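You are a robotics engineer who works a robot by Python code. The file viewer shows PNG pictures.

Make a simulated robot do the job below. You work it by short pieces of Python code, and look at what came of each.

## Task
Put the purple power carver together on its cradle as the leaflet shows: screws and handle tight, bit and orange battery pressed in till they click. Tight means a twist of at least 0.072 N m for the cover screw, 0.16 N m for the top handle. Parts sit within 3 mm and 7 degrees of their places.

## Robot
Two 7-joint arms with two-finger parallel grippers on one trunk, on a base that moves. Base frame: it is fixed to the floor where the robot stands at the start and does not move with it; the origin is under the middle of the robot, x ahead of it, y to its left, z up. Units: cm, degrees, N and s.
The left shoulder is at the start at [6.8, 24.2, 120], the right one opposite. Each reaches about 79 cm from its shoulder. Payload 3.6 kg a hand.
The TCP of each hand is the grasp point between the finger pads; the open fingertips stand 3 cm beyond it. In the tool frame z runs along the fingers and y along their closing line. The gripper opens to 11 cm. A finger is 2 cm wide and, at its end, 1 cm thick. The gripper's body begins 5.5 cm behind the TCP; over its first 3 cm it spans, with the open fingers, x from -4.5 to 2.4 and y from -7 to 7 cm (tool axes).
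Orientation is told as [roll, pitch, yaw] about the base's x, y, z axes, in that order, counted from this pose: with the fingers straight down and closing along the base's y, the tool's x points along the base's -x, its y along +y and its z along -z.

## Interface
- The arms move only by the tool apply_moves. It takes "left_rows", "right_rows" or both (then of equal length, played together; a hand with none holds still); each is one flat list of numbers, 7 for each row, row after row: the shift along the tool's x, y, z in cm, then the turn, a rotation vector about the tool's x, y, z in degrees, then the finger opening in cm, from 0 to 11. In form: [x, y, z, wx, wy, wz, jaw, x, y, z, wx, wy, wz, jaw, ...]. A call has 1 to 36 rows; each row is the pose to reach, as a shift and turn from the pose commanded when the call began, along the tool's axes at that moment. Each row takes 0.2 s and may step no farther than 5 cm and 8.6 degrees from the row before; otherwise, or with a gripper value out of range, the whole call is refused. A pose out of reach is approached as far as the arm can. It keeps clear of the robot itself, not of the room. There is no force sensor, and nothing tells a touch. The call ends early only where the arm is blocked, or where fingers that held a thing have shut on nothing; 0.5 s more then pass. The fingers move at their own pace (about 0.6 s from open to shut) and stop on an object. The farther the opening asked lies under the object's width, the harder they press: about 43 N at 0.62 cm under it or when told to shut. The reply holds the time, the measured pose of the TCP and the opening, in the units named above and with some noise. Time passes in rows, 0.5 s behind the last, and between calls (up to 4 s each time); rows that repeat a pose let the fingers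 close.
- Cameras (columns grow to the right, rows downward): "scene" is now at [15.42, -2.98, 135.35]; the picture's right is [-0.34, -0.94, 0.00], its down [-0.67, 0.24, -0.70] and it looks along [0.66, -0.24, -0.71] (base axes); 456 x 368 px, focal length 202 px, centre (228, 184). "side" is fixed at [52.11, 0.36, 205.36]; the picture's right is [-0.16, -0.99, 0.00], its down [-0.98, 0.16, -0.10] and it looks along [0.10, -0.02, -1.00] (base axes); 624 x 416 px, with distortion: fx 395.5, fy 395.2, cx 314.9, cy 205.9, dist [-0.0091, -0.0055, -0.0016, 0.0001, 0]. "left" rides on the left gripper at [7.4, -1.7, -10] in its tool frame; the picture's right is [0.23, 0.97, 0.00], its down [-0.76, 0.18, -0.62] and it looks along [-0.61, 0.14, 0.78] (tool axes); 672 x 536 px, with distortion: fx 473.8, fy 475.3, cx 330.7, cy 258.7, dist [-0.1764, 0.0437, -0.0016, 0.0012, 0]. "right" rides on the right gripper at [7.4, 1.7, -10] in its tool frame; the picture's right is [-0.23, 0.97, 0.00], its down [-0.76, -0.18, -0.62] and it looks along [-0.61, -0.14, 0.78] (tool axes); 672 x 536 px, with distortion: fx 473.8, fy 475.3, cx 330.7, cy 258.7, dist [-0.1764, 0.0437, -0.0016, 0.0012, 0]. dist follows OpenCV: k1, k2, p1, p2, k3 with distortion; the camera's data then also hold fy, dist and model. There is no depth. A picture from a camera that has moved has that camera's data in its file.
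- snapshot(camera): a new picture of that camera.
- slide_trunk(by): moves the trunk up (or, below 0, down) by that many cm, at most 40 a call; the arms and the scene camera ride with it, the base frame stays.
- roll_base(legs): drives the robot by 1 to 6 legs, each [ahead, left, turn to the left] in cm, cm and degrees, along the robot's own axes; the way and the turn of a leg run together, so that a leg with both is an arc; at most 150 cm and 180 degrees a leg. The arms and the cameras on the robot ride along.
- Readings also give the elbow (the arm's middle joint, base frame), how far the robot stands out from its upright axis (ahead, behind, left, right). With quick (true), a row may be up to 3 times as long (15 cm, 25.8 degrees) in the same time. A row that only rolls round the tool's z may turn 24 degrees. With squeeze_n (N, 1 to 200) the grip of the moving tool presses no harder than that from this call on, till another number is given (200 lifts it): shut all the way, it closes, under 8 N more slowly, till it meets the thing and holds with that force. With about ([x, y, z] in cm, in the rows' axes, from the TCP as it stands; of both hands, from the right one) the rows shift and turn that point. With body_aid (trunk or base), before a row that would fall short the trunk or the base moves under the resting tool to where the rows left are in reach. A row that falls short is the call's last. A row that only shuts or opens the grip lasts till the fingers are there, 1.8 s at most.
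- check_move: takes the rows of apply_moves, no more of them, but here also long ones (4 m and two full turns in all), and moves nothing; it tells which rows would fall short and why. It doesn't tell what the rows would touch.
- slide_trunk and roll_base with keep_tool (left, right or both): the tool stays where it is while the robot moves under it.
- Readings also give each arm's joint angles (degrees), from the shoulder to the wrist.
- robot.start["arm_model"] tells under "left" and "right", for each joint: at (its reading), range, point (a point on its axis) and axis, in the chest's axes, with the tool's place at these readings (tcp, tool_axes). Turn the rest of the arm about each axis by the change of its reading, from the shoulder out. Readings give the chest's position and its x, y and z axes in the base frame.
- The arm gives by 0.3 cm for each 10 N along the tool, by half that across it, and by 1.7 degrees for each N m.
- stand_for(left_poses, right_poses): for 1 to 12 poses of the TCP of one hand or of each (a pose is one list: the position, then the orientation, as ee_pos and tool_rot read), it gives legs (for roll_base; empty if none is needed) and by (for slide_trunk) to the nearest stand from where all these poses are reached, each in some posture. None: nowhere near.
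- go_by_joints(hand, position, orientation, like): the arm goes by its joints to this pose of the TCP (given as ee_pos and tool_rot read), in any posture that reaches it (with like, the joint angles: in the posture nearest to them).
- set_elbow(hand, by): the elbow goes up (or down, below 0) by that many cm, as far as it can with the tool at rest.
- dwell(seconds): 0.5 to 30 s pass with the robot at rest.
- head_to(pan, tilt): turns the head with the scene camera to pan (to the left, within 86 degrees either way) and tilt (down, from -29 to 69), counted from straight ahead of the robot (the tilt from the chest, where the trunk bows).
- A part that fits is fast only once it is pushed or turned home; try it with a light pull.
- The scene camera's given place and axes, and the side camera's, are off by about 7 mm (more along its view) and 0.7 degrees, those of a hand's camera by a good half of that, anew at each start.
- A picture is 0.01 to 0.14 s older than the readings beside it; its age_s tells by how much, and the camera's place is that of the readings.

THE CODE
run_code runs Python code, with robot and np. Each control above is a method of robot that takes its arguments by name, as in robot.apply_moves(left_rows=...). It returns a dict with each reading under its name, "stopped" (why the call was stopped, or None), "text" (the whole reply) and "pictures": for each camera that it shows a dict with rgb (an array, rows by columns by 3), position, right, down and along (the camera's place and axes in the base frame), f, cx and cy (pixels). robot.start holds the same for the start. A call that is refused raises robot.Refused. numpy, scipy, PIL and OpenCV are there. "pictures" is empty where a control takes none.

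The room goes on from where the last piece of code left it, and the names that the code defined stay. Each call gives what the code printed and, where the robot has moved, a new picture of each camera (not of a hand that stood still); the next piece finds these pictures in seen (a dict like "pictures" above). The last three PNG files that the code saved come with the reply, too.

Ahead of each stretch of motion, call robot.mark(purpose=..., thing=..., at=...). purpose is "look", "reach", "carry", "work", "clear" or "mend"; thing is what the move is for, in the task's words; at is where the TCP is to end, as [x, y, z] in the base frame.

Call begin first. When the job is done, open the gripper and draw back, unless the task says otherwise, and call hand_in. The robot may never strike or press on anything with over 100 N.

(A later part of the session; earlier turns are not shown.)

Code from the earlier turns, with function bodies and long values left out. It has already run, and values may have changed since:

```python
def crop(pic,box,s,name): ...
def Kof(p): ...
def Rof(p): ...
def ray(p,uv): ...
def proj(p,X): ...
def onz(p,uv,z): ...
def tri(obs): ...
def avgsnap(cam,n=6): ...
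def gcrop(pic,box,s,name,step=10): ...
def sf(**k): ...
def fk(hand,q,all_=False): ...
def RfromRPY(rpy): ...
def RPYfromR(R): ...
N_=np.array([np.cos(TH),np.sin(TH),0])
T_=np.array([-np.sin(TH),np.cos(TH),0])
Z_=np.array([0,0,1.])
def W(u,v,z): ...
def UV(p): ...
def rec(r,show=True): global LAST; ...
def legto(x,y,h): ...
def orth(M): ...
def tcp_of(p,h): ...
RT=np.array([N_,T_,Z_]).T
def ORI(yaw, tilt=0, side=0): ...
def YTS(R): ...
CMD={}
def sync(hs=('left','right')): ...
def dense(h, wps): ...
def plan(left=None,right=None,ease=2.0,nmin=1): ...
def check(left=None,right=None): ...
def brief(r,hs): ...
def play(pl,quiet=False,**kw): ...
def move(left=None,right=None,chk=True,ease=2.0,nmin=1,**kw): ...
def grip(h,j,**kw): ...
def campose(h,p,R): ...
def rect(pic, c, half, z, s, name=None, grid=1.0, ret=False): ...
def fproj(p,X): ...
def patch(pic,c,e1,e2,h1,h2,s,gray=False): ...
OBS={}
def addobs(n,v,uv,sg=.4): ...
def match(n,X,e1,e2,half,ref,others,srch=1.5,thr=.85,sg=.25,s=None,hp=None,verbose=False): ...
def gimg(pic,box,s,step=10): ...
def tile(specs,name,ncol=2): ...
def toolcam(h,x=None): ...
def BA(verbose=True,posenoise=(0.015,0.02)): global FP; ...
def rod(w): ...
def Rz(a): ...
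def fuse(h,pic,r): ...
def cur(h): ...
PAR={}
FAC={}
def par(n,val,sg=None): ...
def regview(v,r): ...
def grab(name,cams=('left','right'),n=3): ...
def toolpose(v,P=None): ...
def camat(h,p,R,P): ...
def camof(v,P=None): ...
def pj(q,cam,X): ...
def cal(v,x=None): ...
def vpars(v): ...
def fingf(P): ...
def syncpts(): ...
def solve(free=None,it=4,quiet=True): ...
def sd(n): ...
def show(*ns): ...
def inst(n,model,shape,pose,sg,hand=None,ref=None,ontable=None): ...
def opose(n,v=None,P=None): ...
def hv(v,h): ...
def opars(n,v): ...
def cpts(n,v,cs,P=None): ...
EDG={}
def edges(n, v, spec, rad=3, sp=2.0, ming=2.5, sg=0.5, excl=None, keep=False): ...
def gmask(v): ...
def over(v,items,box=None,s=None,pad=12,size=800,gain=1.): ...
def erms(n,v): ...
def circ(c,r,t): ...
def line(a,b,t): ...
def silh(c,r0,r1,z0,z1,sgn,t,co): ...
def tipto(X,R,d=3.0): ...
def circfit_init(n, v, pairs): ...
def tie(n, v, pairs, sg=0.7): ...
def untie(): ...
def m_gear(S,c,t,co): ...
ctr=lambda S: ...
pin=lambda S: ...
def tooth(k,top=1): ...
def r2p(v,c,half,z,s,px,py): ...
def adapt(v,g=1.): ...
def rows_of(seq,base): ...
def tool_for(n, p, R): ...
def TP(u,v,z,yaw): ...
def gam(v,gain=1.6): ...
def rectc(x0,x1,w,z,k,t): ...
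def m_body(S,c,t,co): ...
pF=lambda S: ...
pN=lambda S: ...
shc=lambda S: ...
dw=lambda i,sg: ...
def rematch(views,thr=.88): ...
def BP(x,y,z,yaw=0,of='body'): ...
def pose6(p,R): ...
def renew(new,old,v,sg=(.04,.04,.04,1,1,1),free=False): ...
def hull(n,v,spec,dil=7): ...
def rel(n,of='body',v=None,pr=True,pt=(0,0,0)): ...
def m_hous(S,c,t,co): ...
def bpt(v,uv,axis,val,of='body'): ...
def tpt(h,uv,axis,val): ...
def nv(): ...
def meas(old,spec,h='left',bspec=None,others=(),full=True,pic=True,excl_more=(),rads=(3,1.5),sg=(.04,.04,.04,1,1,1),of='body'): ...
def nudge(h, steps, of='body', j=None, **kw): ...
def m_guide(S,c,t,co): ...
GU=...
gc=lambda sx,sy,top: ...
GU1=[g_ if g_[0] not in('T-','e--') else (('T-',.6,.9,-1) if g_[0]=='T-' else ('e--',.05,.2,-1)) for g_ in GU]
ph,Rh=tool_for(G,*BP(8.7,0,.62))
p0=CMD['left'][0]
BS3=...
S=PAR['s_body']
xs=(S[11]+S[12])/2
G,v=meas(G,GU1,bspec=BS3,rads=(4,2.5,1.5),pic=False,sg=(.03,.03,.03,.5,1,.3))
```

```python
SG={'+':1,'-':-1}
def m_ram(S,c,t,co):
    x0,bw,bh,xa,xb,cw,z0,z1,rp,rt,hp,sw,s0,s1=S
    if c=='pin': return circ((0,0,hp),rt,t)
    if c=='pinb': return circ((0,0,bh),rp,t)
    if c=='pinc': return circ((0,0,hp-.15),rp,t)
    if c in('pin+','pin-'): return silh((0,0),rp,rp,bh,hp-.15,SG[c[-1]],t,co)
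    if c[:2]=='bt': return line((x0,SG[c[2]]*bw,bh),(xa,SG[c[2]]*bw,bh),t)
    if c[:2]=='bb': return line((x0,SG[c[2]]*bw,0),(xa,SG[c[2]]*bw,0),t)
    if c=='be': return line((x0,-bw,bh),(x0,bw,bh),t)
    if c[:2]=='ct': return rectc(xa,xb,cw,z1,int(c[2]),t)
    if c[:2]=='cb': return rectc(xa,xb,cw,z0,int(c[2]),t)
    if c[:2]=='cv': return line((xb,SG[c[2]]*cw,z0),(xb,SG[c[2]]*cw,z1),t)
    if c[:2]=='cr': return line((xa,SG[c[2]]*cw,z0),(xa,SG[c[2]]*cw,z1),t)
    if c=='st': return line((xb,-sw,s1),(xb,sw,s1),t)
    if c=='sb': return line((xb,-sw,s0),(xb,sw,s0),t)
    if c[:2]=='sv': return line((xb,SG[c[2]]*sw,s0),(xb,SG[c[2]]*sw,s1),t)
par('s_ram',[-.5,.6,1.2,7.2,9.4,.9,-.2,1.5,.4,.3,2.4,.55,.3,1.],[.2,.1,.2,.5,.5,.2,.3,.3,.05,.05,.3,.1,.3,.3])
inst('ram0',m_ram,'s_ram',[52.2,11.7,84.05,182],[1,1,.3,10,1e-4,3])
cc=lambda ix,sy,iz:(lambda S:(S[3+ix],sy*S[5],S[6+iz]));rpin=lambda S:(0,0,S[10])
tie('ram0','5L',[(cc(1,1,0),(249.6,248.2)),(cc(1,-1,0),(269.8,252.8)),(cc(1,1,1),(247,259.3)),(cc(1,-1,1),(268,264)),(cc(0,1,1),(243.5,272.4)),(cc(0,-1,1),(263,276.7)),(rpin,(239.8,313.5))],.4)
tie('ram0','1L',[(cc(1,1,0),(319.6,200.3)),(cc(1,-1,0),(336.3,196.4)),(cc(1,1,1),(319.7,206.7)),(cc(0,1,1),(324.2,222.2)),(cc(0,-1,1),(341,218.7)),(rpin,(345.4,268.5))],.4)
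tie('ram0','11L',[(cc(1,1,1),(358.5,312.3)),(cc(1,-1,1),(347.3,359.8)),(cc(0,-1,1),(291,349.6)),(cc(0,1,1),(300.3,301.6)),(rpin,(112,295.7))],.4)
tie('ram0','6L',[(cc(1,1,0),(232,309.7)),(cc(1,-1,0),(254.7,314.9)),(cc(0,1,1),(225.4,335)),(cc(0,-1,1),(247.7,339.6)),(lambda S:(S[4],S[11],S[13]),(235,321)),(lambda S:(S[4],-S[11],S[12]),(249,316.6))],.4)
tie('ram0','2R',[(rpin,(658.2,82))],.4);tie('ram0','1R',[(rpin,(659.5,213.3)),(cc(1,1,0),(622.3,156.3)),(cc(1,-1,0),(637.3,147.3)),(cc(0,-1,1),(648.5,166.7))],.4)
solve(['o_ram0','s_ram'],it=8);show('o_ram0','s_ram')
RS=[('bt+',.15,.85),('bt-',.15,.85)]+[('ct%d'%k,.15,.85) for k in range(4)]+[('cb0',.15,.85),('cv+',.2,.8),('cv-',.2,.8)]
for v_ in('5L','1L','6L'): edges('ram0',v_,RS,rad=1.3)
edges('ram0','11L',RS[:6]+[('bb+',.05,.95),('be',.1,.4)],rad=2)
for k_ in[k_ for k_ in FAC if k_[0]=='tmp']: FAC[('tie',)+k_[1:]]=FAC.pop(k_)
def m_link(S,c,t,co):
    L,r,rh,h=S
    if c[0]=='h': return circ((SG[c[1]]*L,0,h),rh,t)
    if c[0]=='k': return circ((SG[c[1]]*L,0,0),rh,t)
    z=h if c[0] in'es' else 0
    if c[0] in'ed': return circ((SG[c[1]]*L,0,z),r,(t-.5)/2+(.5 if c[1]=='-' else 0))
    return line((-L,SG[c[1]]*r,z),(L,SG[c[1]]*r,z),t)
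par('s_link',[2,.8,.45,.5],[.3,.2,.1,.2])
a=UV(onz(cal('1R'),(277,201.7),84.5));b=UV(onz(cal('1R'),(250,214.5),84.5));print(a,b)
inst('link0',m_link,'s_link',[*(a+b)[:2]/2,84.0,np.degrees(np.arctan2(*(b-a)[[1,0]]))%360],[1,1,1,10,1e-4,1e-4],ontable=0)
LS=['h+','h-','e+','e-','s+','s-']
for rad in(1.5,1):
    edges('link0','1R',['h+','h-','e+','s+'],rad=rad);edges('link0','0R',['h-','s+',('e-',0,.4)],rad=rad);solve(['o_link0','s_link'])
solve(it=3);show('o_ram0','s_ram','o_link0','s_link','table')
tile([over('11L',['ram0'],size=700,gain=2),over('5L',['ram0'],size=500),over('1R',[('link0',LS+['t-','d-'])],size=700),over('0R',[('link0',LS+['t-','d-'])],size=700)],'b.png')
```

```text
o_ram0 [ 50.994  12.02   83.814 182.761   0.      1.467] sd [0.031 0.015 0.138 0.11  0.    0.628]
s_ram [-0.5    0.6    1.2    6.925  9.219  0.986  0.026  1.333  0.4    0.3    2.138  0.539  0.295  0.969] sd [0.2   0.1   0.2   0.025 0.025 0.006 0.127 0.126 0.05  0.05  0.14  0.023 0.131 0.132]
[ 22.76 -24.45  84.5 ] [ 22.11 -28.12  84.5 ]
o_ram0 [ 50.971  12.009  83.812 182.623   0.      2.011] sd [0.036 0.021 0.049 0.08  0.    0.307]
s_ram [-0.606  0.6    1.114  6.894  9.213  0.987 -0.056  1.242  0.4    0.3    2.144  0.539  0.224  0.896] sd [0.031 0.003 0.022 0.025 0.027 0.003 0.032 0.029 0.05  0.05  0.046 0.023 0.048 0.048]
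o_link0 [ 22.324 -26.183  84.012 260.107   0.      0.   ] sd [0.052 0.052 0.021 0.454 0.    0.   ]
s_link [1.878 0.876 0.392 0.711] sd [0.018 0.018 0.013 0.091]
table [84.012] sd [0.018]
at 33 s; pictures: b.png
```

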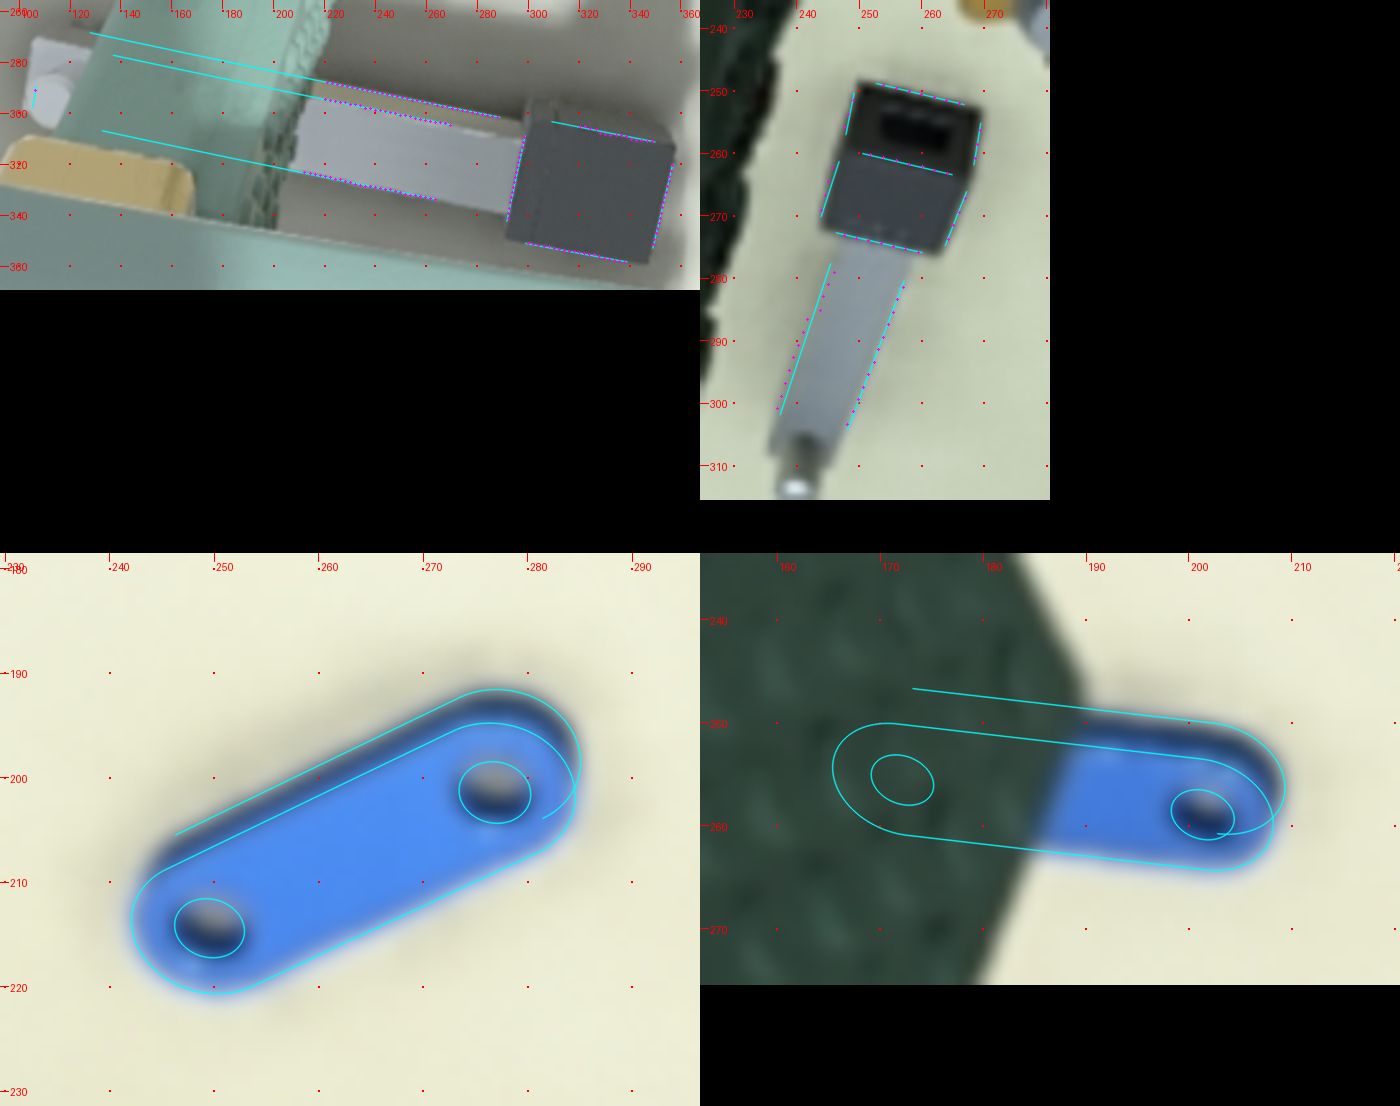

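```python
nudge('left',[(.03,.04,-.18)],quiet=True)
GUIDE=G
robot.mark(purpose='clear',thing='brass guide',at=list(CMD['left'][0]+4*Z_))
grip('left',4.0,quiet=True)
o=PAR['o_ram0'];Rg=ORI(o[3]-180,0);X=BP(8.05,0,0,of='ram0')[0];X[2]=84.22;pg=tipto(X,Rg)
robot.mark(purpose='reach',thing='ram',at=list(pg))
p0=CMD['left'][0]
move(left=[dict(p=p0+2*Z_,v=1.8,b=0),dict(p=p0+7*Z_+1*T_,b=4),dict(p=pg+13*Z_,R=Rg,b=7),dict(p=pg+3.5*Z_,v=3.5)])
k=nv();grab(k,('left',));v=k+'L'
RS2=RS+[(c,.15,.85) for c in('st','sb','sv+','sv-')]
tile([over(v,[('ram0',RS2+['pin','pin+','pin-'])],gain=1.8,size=1000)],'a.png')
```

```text
check 20 rows: every row is in reach
t 38.5 stopped None chest z 120.2
  NOTE left joints allow a turn about the tool's z of [50.0, -320.0]
  left uvz [42.95 11.75 90.73] yts [ 2.69 -0.14 -0.14] err [0.01 0.11 0.01] rerr [-0.15  0.13  0.06] w 4.07 q [91.9, 30.7, -100.1, 82.9, -120.3, 91.0, -126.8] elbow [ 34.    38.7  116.74]
at 39 s; pictures: scene, left, side, a.png
```

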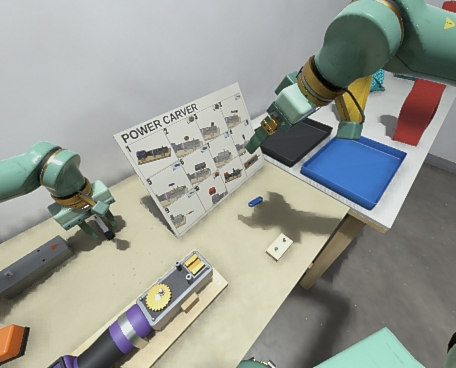

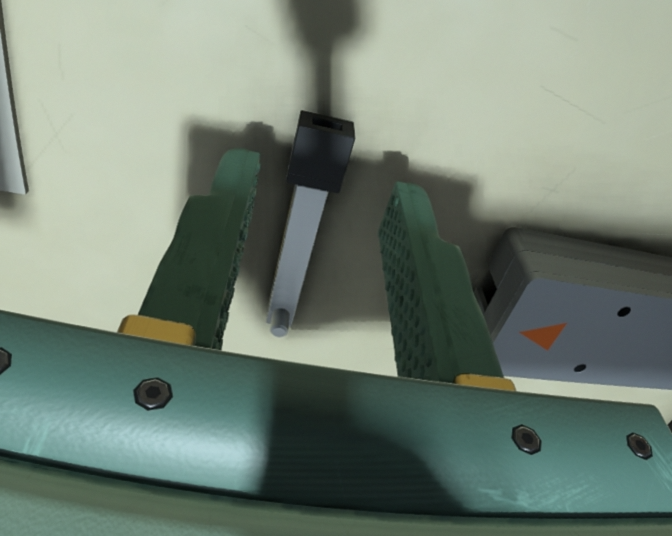

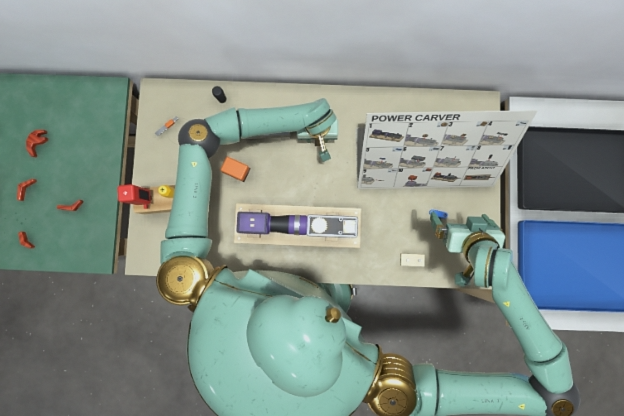

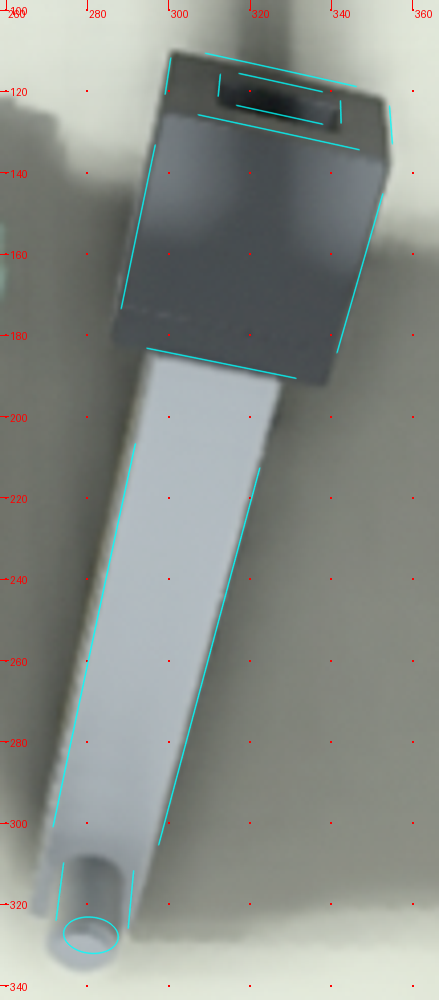

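```python
o=PAR['o_ram0'].copy()
inst('ram0',m_ram,'s_ram',[o[0],o[1],84.01,o[3]],[1,1,.3,10,1e-4,.05],ontable=0)
PAR['s_ram'][[2,6,7]]=[1.2,0,1.3]
tie('ram0',v,[(rpin,(279,331.3)),(cc(1,1,0),(300.3,109.8)),(cc(1,-1,0),(353.3,121.7)),(cc(0,-1,1),(339,192.7))],.4);FAC[('tie','ram0',v)]=FAC.pop(('tmp','ram0',v))
for v_ in('5L','1L','6L','11L'): FAC.pop(('e','ram0',v_))
solve(it=3)
RS2=RS+[(c,.15,.85) for c in('st','sv+','sv-')]+[('pinc',.3,.7),('pin+',.2,.9),('pin-',.1,.7),('pinb',-.2,.2),('bb+',.2,.9)]
for rad in(1.8,1.2):
    edges('ram0',v,RS2,rad=rad);edges('ram0','11L',RS[:6]+[('bb+',.05,.95)],rad=rad);solve(it=2)
show('o_ram0','s_ram','dv_'+v,'dv_11L','table');print(erms('ram0',v),erms('ram0','11L'))
for k_ in FAC:
    if k_[0]=='tie': print(k_,FAC[k_][1](PAR)*.4)
tile([over(v,['ram0'],gain=1.8,size=1000),over('11L',['ram0'],gain=1.8,size=1000)],'a.png')
```

```text
o_ram0 [ 50.948  11.944  84.025 182.243   0.      0.093] sd [0.031 0.02  0.02  0.059 0.    0.048]
s_ram [-0.503  0.592  1.118  6.842  9.147  0.988 -0.02   1.309  0.389  0.3    2.137  0.543  0.303  1.02 ] sd [0.2   0.002 0.017 0.019 0.021 0.003 0.02  0.016 0.008 0.05  0.025 0.007 0.042 0.022]
dv_15L [ 0.     0.014 -0.077 -0.016 -0.013  0.034] sd [0.021 0.016 0.025 0.048 0.048 0.043]
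dv_11L [ 0.009 -0.004 -0.01  -0.022  0.01  -0.066] sd [0.023 0.02  0.022 0.048 0.047 0.039]
table [84.018] sd [0.018]
ram0/15L n=286 med=0.23 ram0/11L n=155 med=0.22
('tie', 'guide0') [-0.24 -0.3  -0.16 -0.2  -0.01  0.1   0.07  0.16  0.46 -0.02  0.09  0.14]
('tie', 'ram0', '5L') [ 0.2  -0.45  0.19 -0.15  0.65 -0.32  0.21 -0.12 -0.23 -0.15  0.05  0.16
  0.15  1.1 ]
('tie', 'ram0', '1L') [ 0.   -0.46 -0.03 -0.09 -0.28 -0.69  0.19  0.24 -0.01  0.34  0.3   1.06]
('tie', 'ram0', '11L') [-0.07  0.56 -0.37  0.13 -0.87  0.22  0.41  0.07  0.38  0.03]
('tie', 'ram0', '6L') [-0.14 -0.42  0.22 -0.47 -0.39  0.21 -0.22  0.4   0.05  0.34  0.18  0.03]
('tie', 'ram0', '2R') [0.24 0.75]
('tie', 'ram0', '1R') [ 0.49  0.99 -0.71 -0.18 -0.42 -0.63  0.06 -0.13]
('tie', 'ram0', '15L') [-0.05 -0.54 -0.01 -0.1   0.21  0.06 -0.45  0.88]
at 39 s; pictures: a.png
```

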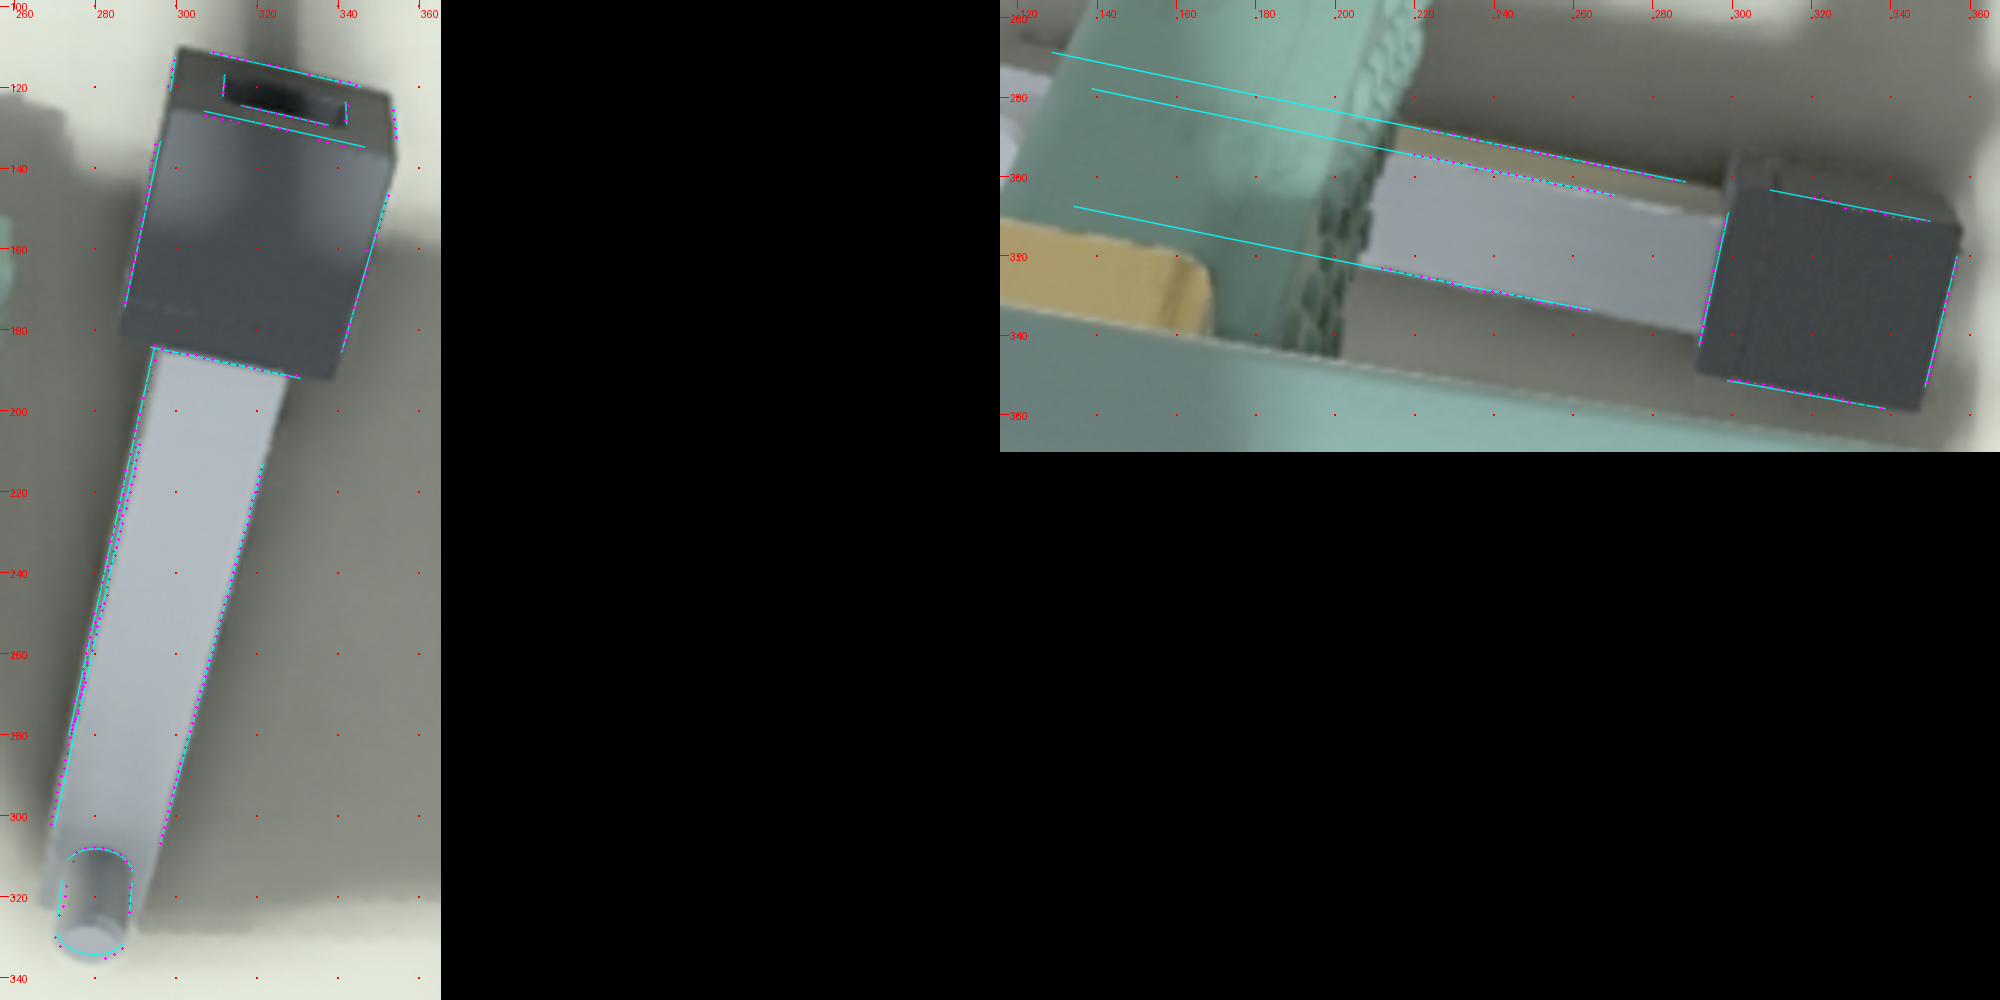

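```python
adapt(v)
o=PAR['o_ram0'];Rg=ORI(o[3]-180,0);X=BP(7.9,0,0,of='ram0')[0];X[2]=84.22;pg=tipto(X,Rg)
move(left=[dict(p=pg,R=Rg,j=3.2,v=1.6)],chk=False,quiet=True)
grip('left',0,squeeze_n=30)
k=nv();grab(k,('left',));v=k+'L';G='ram@'+k
inst(G,m_ram,'s_ram',o,[.2,.2,.03,2,.1,.1],hand='left',ref=v,ontable=0)
RS3=RS[:2]+[('ct0',.15,.85),('ct2',.15,.85),('cb0',.15,.85)]+[(c,.15,.85) for c in('st','sv+','sv-')]+[('pinb',-.2,.2)]
for rad in(5,2.5,1.5):
    edges(G,v,RS3,rad=rad);solve(['o_'+G])
show('o_'+G);print(erms(G,v));tile([over(v,[G],gain=1.8,size=1000)],'a.png')
o=PAR['o_link0'];Rl=ORI(o[3]-360,-15);pl_=tipto(W(o[0],o[1],84.4),Rl)
check(right=[dict(p=pl_-Rl[:,2]*12-2*N_,R=Rl),dict(p=pl_),dict(p=pl_+14*Z_),dict(p=BP(3,0,9)[0],R=ORI(-90,-15)),dict(p=BP(3.5,0,5)[0])])
```

```text
t 41.1 stopped None chest z 120.2
  NOTE left joints allow a turn about the tool's z of [50.0, -320.0]
  left uvz [42.85 11.7  87.39] yts [2.16 0.1  0.11] err [-0.2   0.07  0.17] rerr [ 0.12 -0.1  -0.09] w 1.94 q [88.4, 29.4, -100.9, 80.4, -121.3, 87.5, -126.3] elbow [ 33.82  37.83 115.02]
o_ram@16 [ 50.834  12.036  84.019 182.296  -0.04    0.242] sd [0.009 0.006 0.009 0.058 0.098 0.084]
ram@16/16L n=132 med=0.12
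check 31 rows: every row is in reach
at 41 s; pictures: scene, left, side, a.png
```

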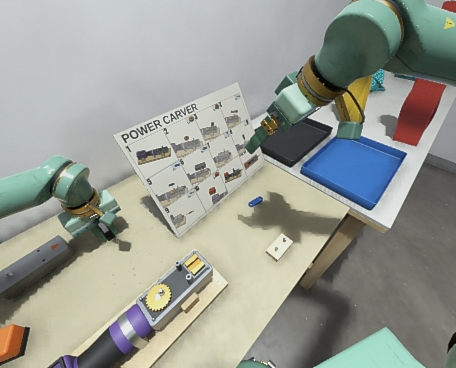

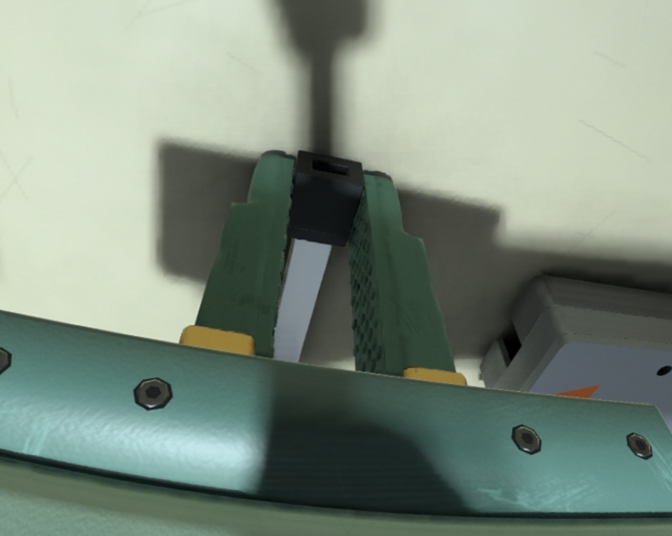

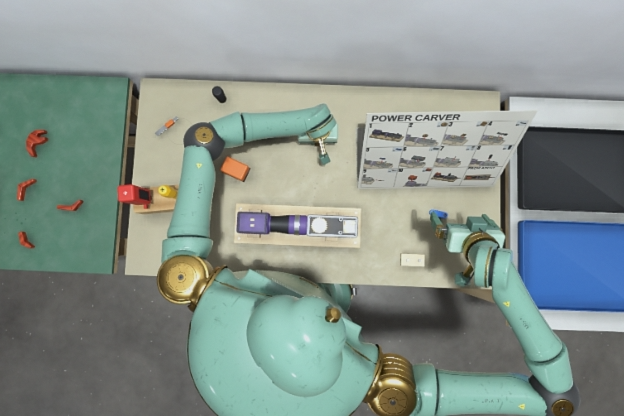

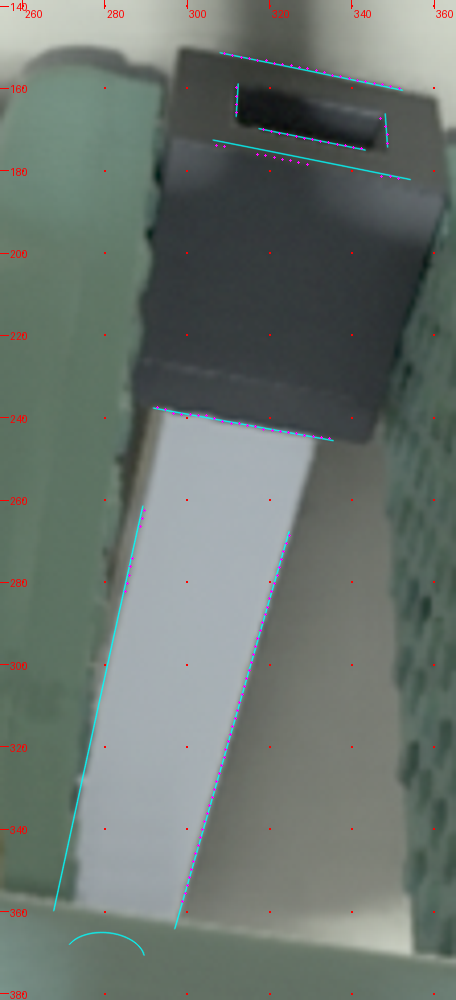

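```python
ph,Rh=tool_for(G,*BP(4.65,-.02,1.85));print(UV(ph),YTS(Rh))
robot.mark(purpose='carry',thing='ram',at=list(ph-1.4*Z_))
p0=CMD['left'][0]
move(left=[dict(p=p0+14*Z_-1*N_,v=3.5,b=6),dict(p=ph+5.5*Z_,R=Rh,b=4),dict(p=ph+1.5*Z_,b=1,v=3),dict(p=ph,v=1.2)],
     right=[dict(p=pl_-Rl[:,2]*12-2*N_,R=Rl,j=3.5,b=5),dict(p=pl_-Rl[:,2]*3.2,v=3)])
inst('guideS',m_guide,'s_guide',pose6(*BP(8.68,-.03,0)),[.1,.1,.02,2,1e-4,1e-4])
FAC[('on','guideS')]=(['o_guideS','o_body'],lambda P:(P['o_guideS'][2:3]-P['o_body'][2])/.01)
k=nv();grab(k);v=k+'L';vr=k+'R';renew('ram@'+k,G,v,(.04,.04,.04,.5,.3,.5));G='ram@'+k
tile([over(v,[(G,RS3),('body',BS3+['sou0']),('guideS',GU)],gain=1.5,size=900,box=(200,100,450,400)),over(vr,[('link0',LS)],size=900)],'a.png')
```

```text
[16.87 -2.47 96.71] [90.17  0.35  0.15]
check 21 rows: every row is in reach
t 45.6 stopped None chest z 120.22
  NOTE left joints allow a turn about the tool's z of [180.0, -190.0]
  NOTE right joints allow a turn about the tool's z of [290.0, -70.0]
  left uvz [16.69 -2.6  96.98] yts [89.95  0.58  0.2 ] err [-0.17 -0.13  0.27] rerr [ 0.23  0.06 -0.22] w 1.94 q [86.2, 1.0, -86.6, 99.9, -139.7, 117.2, -6.8] elbow [ 29.89  23.06 113.71]
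  right uvz [ 21.83 -27.77  90.58] yts [-99.87 -15.08  -0.03] err [-0.23 -0.01  0.19] rerr [0.08 0.02 0.04] w 3.49 q [83.3, 51.3, -88.8, 86.6, -109.9, 88.5, -97.9] elbow [ -7.11 -35.38 114.69]
at 46 s; pictures: scene, right, left, side, a.png
```

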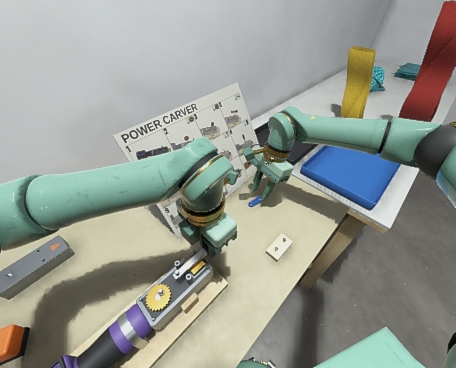

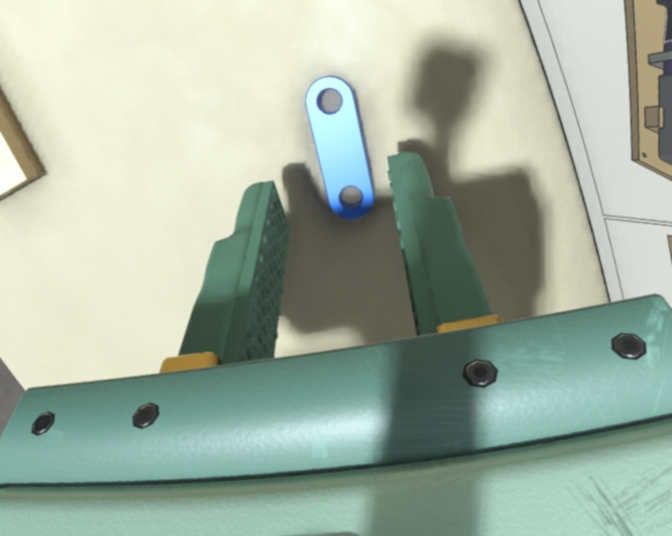

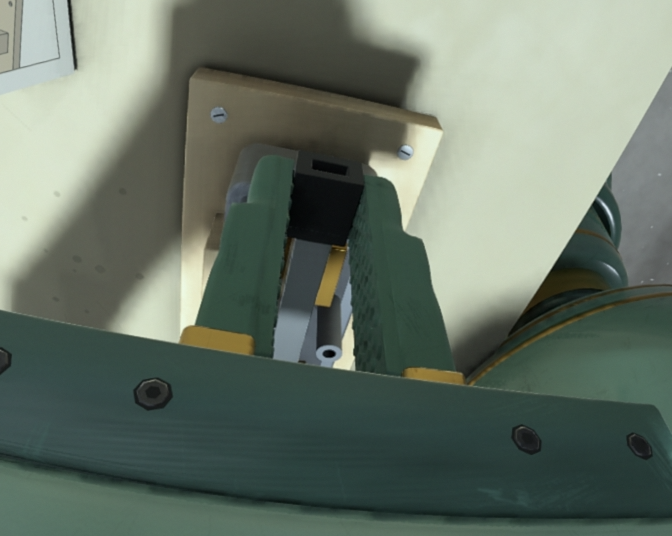

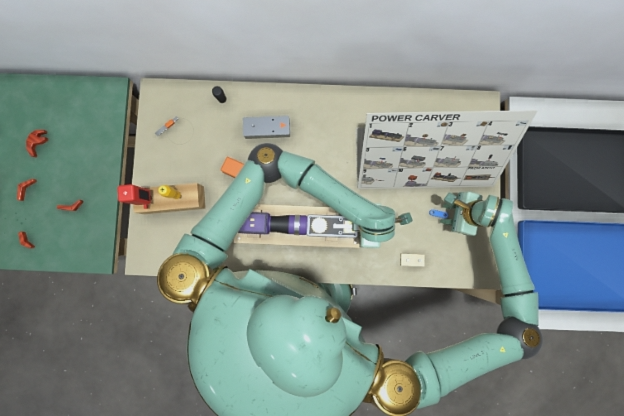

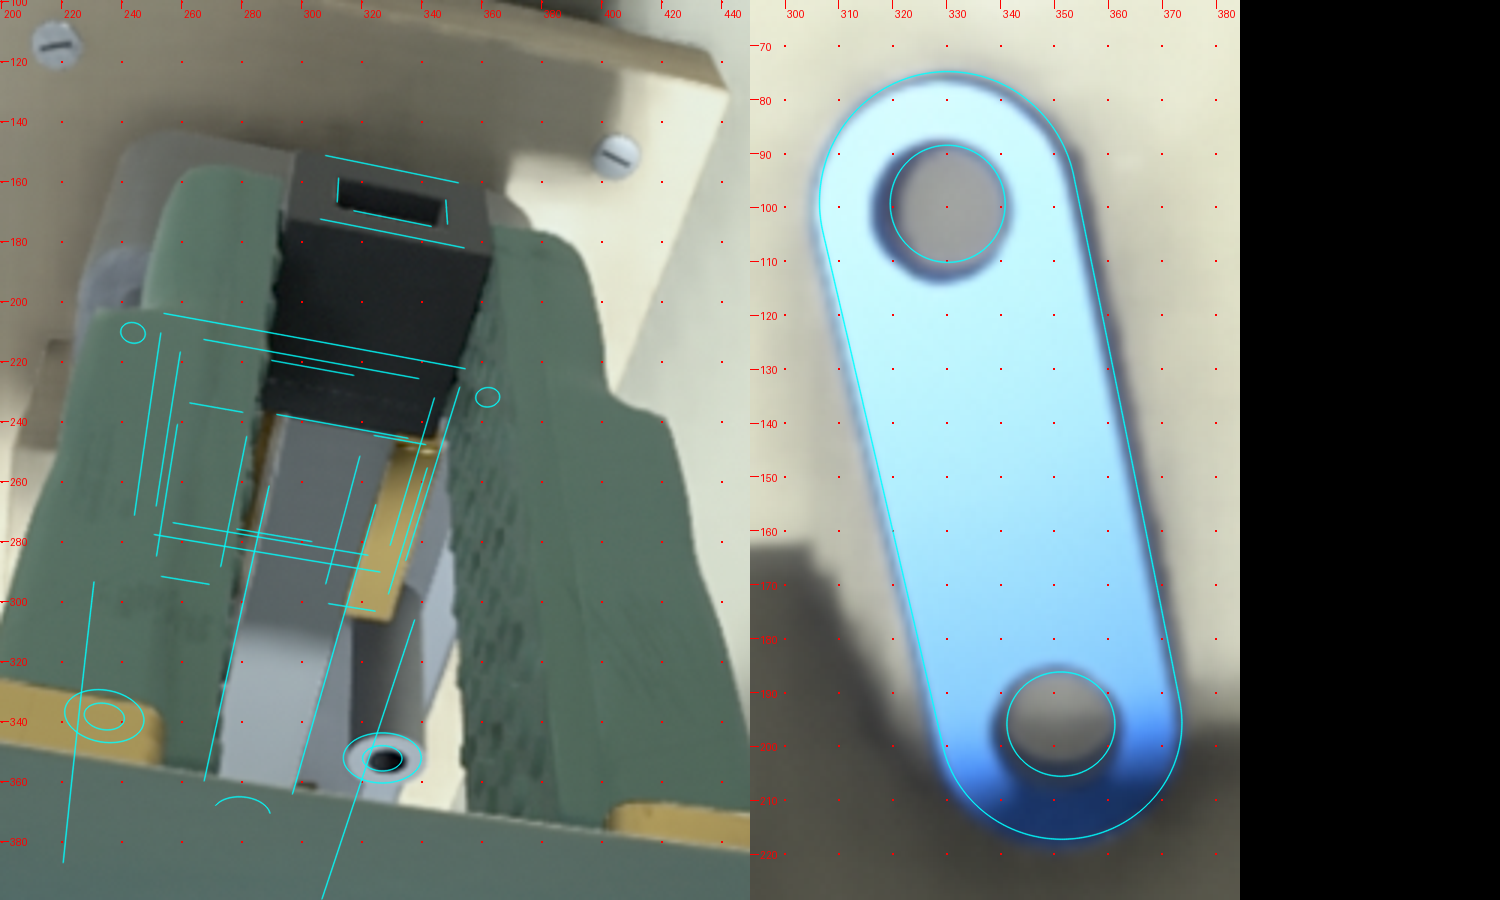

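```python
for n_,d in {'cs1':{v:(218,114.5),'14L':(215,126.5),'13L':(219.5,131.5)},'cs2':{v:(404.8,151.8),'0R':(392.3,186.2)}}.items():
    X=tri([(cal(a),b) for a,b in d.items()])[0];print(UV(X))
    o_,d_=ray(cal(v),d[v]);X=o_+d_*((X-o_)@d_)
    print(match(n_,X,N_,T_,.42,v,['13L','14L','0R','1L','1R','0L'],srch=.3,thr=.6,sg=.4,verbose=True))
tile([(a,(int(u[0])-20,int(u[1])-20,int(u[0])+20,int(u[1])+20),9) for a,u in[(v,(218,114)),('14L',(215,126)),('13L',(219,131)),(v,(405,152)),('1L',(155,51)),('0R',(392,186))]],'a.png',3)
PAR['s_link'][2]=.45
for rad in(2.5,1.5):
    edges('link0',vr,[('h-',0,1,1),('h+',.3,.7,1),('e-',0,1,-1),('s+',0,1,1),('s-',0,1,-1),('k+',-.1,.1),('t+',.1,.6)],rad=rad);solve(['o_link0','s_link'])
FAC.pop(('e','link0','0R'));edges('link0','1R',['h+','h-','e+','s+'],rad=1,sg=1.5)
solve(it=3);show('o_link0','s_link','cal_right')
tile([over(vr,['link0'],size=900)],'b.png')
```

```text
[21.36 -0.86 85.81]
cs1 13L 0.76 0.05834984584182233 -0.01944994861394078
cs1 14L 0.76 0.05834984584182233 -0.01944994861394078
cs1 0R 0.2 0.29174922920911167 -0.05834984584182233
cs1 1L 0.5 0.03889989722788156 -0.07779979445576311
cs1 1R 0.43 0.21394943475334857 0.0972497430697039
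cs1 0L 0.37 -0.2722992805951709 0.11669969168364466
['13L', '14L']
[12.32 -0.96 85.89]
cs2 13L 0.52 -0.17817029267611678 0.098983495931176
cs2 14L 0.52 -0.25735708942105756 0.1187801951174112
cs2 0R 0.74 -0.17817029267611678 0.0395933983724704
cs2 1L 0.0 -0.296950487793528 -0.296950487793528
cs2 1R 0.14 0.2771537886072928 -0.0593900975587056
cs2 0L 0.65 -0.2177636910485872 0.0593900975587056
['0R', '0L']
o_link0 [ 22.305 -26.189  84.02  260.283   0.      0.   ] sd [0.031 0.035 0.018 0.096 0.    0.   ]
s_link [1.865 0.857 0.476 0.724] sd [0.006 0.003 0.003 0.036]
cal_right [-0.088 -0.083 -0.502 -0.108 -0.284 -0.134] sd [0.017 0.022 0.03  0.05  0.044 0.041]
at 46 s; pictures: a.png, b.png
```

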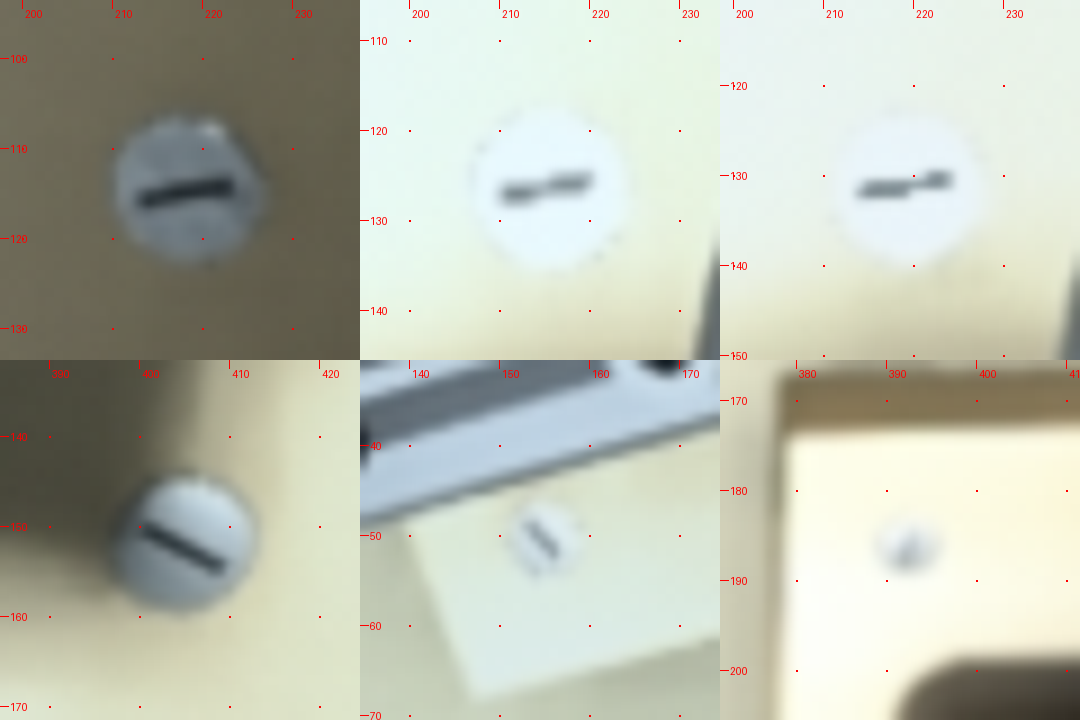

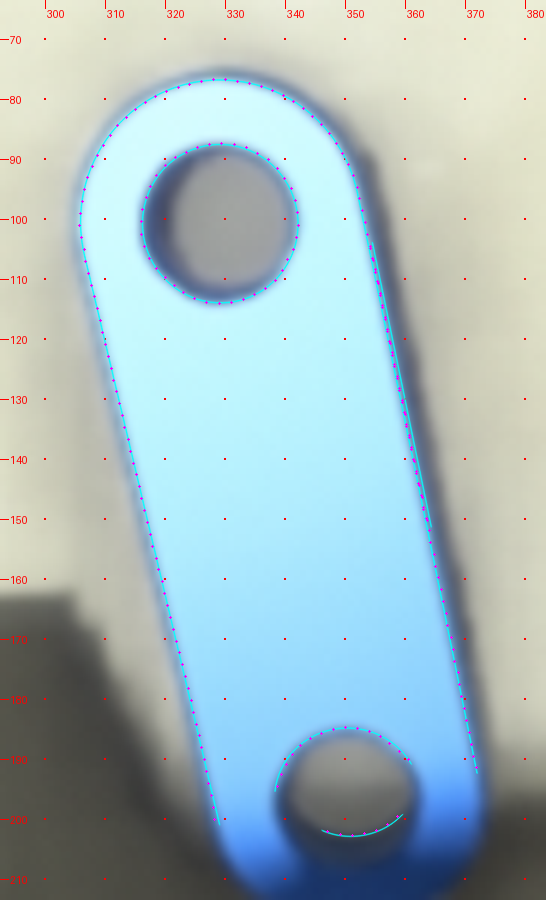

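```python
for k_ in[k_ for k_ in OBS if k_[0] in('cs1','cs2')]: del OBS[k_]
for a,u in[(v,(218.1,114.9)),('14L',(215.2,126.3)),('13L',(219.1,131.1)),('1L',(154.7,50.4))]: addobs('cs1',a,u,.25)
addobs('cs2',v,(405,152.3),.25);addobs('cs2','0R',(392.4,186.6),.6)
rematch([v,'13L','14L','12L'])
par('s_guideF',[1.48,1.58,1.55,.66,.45],[.02,.02,.1,.02,.1])
inst('guideS',m_guide,'s_guideF',pose6(*BP(8.68,-.03,0)),[.05,.05,.05,1,1e-4,1e-4])
GV=[('T-',.05,.8),('e--',.45,.9)];BS4=['pNh','pNt',('pN+',.5,.9),('pN-',.5,.9)]
RS4=[('bt-',.05,.85),('ct2',.15,.85)]+[(c,.15,.85) for c in('st','sv+','sv-','cb0')]
for rad in(2.5,1.5):
    edges(G,v,RS4,rad=rad);edges('body',v,BS4,rad=rad);edges('guideS',v,GV,rad=rad);solve(['o_'+G,'dv_'+v,'o_guideS','s_guideF'])
solve(it=2);rel(G);rel(G,pt=(4.1,0,0));rel('guideS');show('s_guideF','dv_'+v);print([erms(n_,v) for n_ in(G,'body','guideS')])
tile([over(v,[G,'body','guideS'],gain=1.5,size=1000)],'a.png')
```

```text
tab0 ['17L'] tab1 ['17L'] tab2 ['17L'] tab4 ['17L', '13L', '12L'] tab5 ['17L'] tab6 ['17L', '13L', '14L'] 
ram@17 in body xyz,yaw,rx,ry [ 4.78  -0.066  2.117 -0.463  0.116  0.075] sd [0.031 0.012 0.031 0.088 0.417 0.23 ]
ram@17 in body xyz,yaw,rx,ry [ 8.879 -0.099  2.111 -0.463  0.116  0.075] sd [0.031 0.01  0.028 0.088 0.417 0.23 ]
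guideS in body xyz,yaw,rx,ry [ 8.671 -0.015 -0.     0.78  -0.     0.   ] sd [0.047 0.022 0.01  0.378 0.    0.   ]
s_guideF [1.481 1.58  1.582 0.66  0.45 ] sd [0.02  0.019 0.05  0.02  0.1  ]
dv_17L [ 0.051  0.006 -0.05  -0.008  0.032 -0.013] sd [0.013 0.021 0.018 0.045 0.038 0.041]
['ram@17/17L n=90 med=0.20', 'body/17L n=68 med=0.14', 'guideS/17L n=26 med=0.09']
at 46 s; pictures: a.png
```

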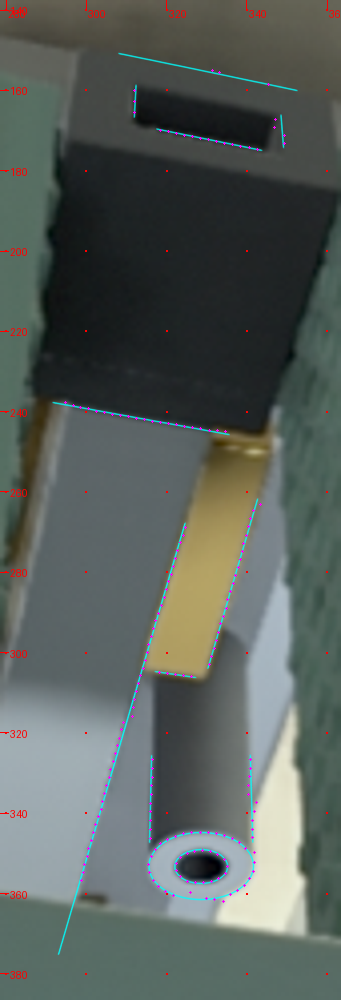

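```python
def measram(G):
    k=nv();grab(k,('left',));v=k+'L';renew('ram@'+k,G,v,(.03,.03,.03,.3,.2,.7));G='ram@'+k
    for n_ in('cs1','cs2'): match(n_,PAR['p_'+n_],N_,T_,.3,'17L',[v],srch=.3,thr=.7,sg=.3)
    rematch([v]);solve(['dv_'+v])
    for rad in(2.5,1.5):
        edges(G,v,RS4,rad=rad);edges('body',v,BS4,rad=rad);edges('guideS',v,GV,rad=rad);solve(['o_'+G,'dv_'+v])
    solve(it=2);rel(G);rel(G,pt=(4.1,0,0));rel('guideS');print([erms(n_,v) for n_ in(G,'body','guideS') if (n_,v) in EDG]);print('tool-cmd',RT.T@(toolpose(v)[0]-CMD['left'][0]),'dv',PAR['dv_'+v])
    return G,v
nudge('left',[(-.1,.04,-.15,.3),(-.19,.08,-.38,.6)],piv=BP(8.8,0,2)[0])
G,v=measram(G)
```

```text
t 46.3 stopped None chest z 120.22
  NOTE left joints allow a turn about the tool's z of [180.0, -190.0]
  left uvz [16.9  -2.37 96.6 ] yts [90.7   0.35  0.28] err [-0.09 -0.1   0.27] rerr [ 0.01  0.14 -0.06] w 1.94 q [85.7, 1.6, -86.7, 100.2, -140.0, 116.9, -6.2] elbow [ 29.86  23.49 113.61]
tab0 ['18L'] tab1 ['18L'] tab2 ['18L'] tab4 ['18L'] tab5 ['18L'] tab6 ['18L'] 
ram@18 in body xyz,yaw,rx,ry [ 4.562  0.055  1.75   0.328  0.062 -0.258] sd [0.027 0.012 0.025 0.08  0.488 0.176]
ram@18 in body xyz,yaw,rx,ry [ 8.662  0.078  1.769  0.328  0.062 -0.258] sd [0.027 0.01  0.024 0.08  0.488 0.176]
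guideS in body xyz,yaw,rx,ry [ 8.665 -0.011 -0.     0.925 -0.     0.   ] sd [0.046 0.021 0.01  0.319 0.    0.   ]
['ram@18/18L n=89 med=0.18', 'body/18L n=64 med=0.17', 'guideS/18L n=20 med=0.10']
tool-cmd [-0.02 -0.07  0.29] dv [ 0.07  0.01  0.01  0.03 -0.02  0.  ]
at 46 s; pictures: scene, left, side
```

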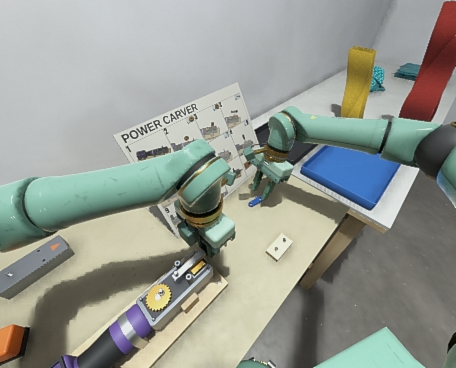

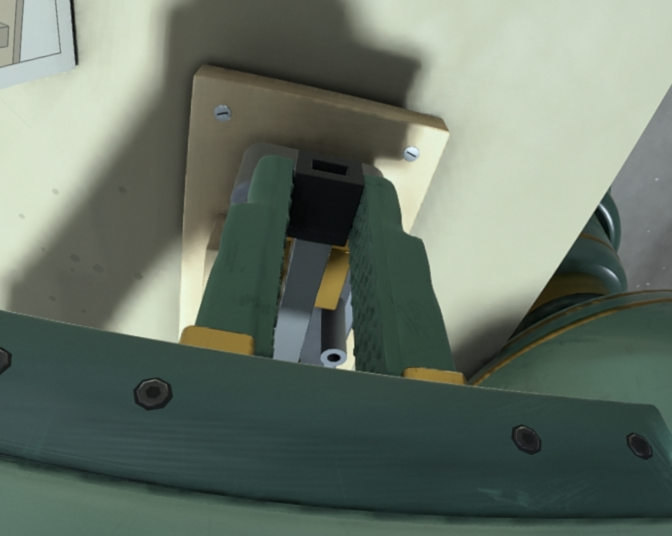

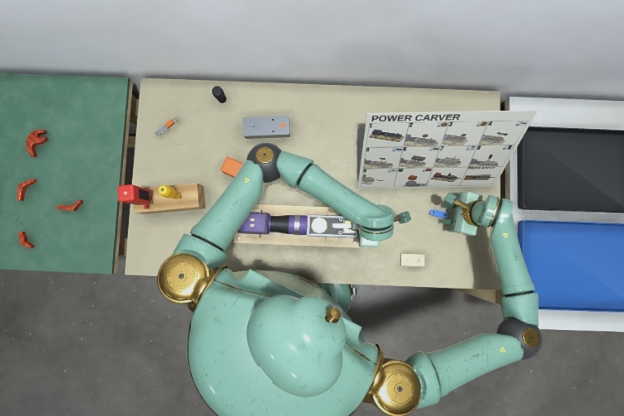

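```python
nudge('left',[(.02,-.075,-.05),(.025,-.075,-.2),(.025,-.075,-.5)])
G,v=measram(G)
```

```text
t 47.2 stopped None chest z 120.22
  NOTE left joints allow a turn about the tool's z of [180.0, -190.0]
  left uvz [16.82 -2.39 96.07] yts [90.66  0.42  0.23] err [-0.09 -0.09  0.24] rerr [ 0.07  0.09 -0.1 ] w 1.94 q [85.1, 1.5, -87.2, 100.1, -140.4, 116.4, -5.9] elbow [ 29.5   23.26 113.34]
tab0 ['19L'] tab1 ['19L'] tab2 ['19L'] tab4 ['19L'] tab5 ['19L'] tab6 ['19L'] 
ram@19 in body xyz,yaw,rx,ry [ 4.578 -0.071  1.206  0.301  0.171 -0.234] sd [0.025 0.012 0.025 0.079 0.476 0.163]
ram@19 in body xyz,yaw,rx,ry [ 8.678 -0.05   1.223  0.301  0.171 -0.234] sd [0.025 0.01  0.023 0.079 0.476 0.163]
guideS in body xyz,yaw,rx,ry [ 8.665 -0.011 -0.     0.984 -0.     0.   ] sd [0.046 0.021 0.01  0.26  0.    0.   ]
['ram@19/19L n=94 med=0.14', 'body/19L n=34 med=0.10', 'guideS/19L n=24 med=0.09']
tool-cmd [-0.09 -0.07  0.25] dv [0.01 0.02 0.01 0.03 0.01 0.02]
at 47 s; pictures: scene, left, side
```

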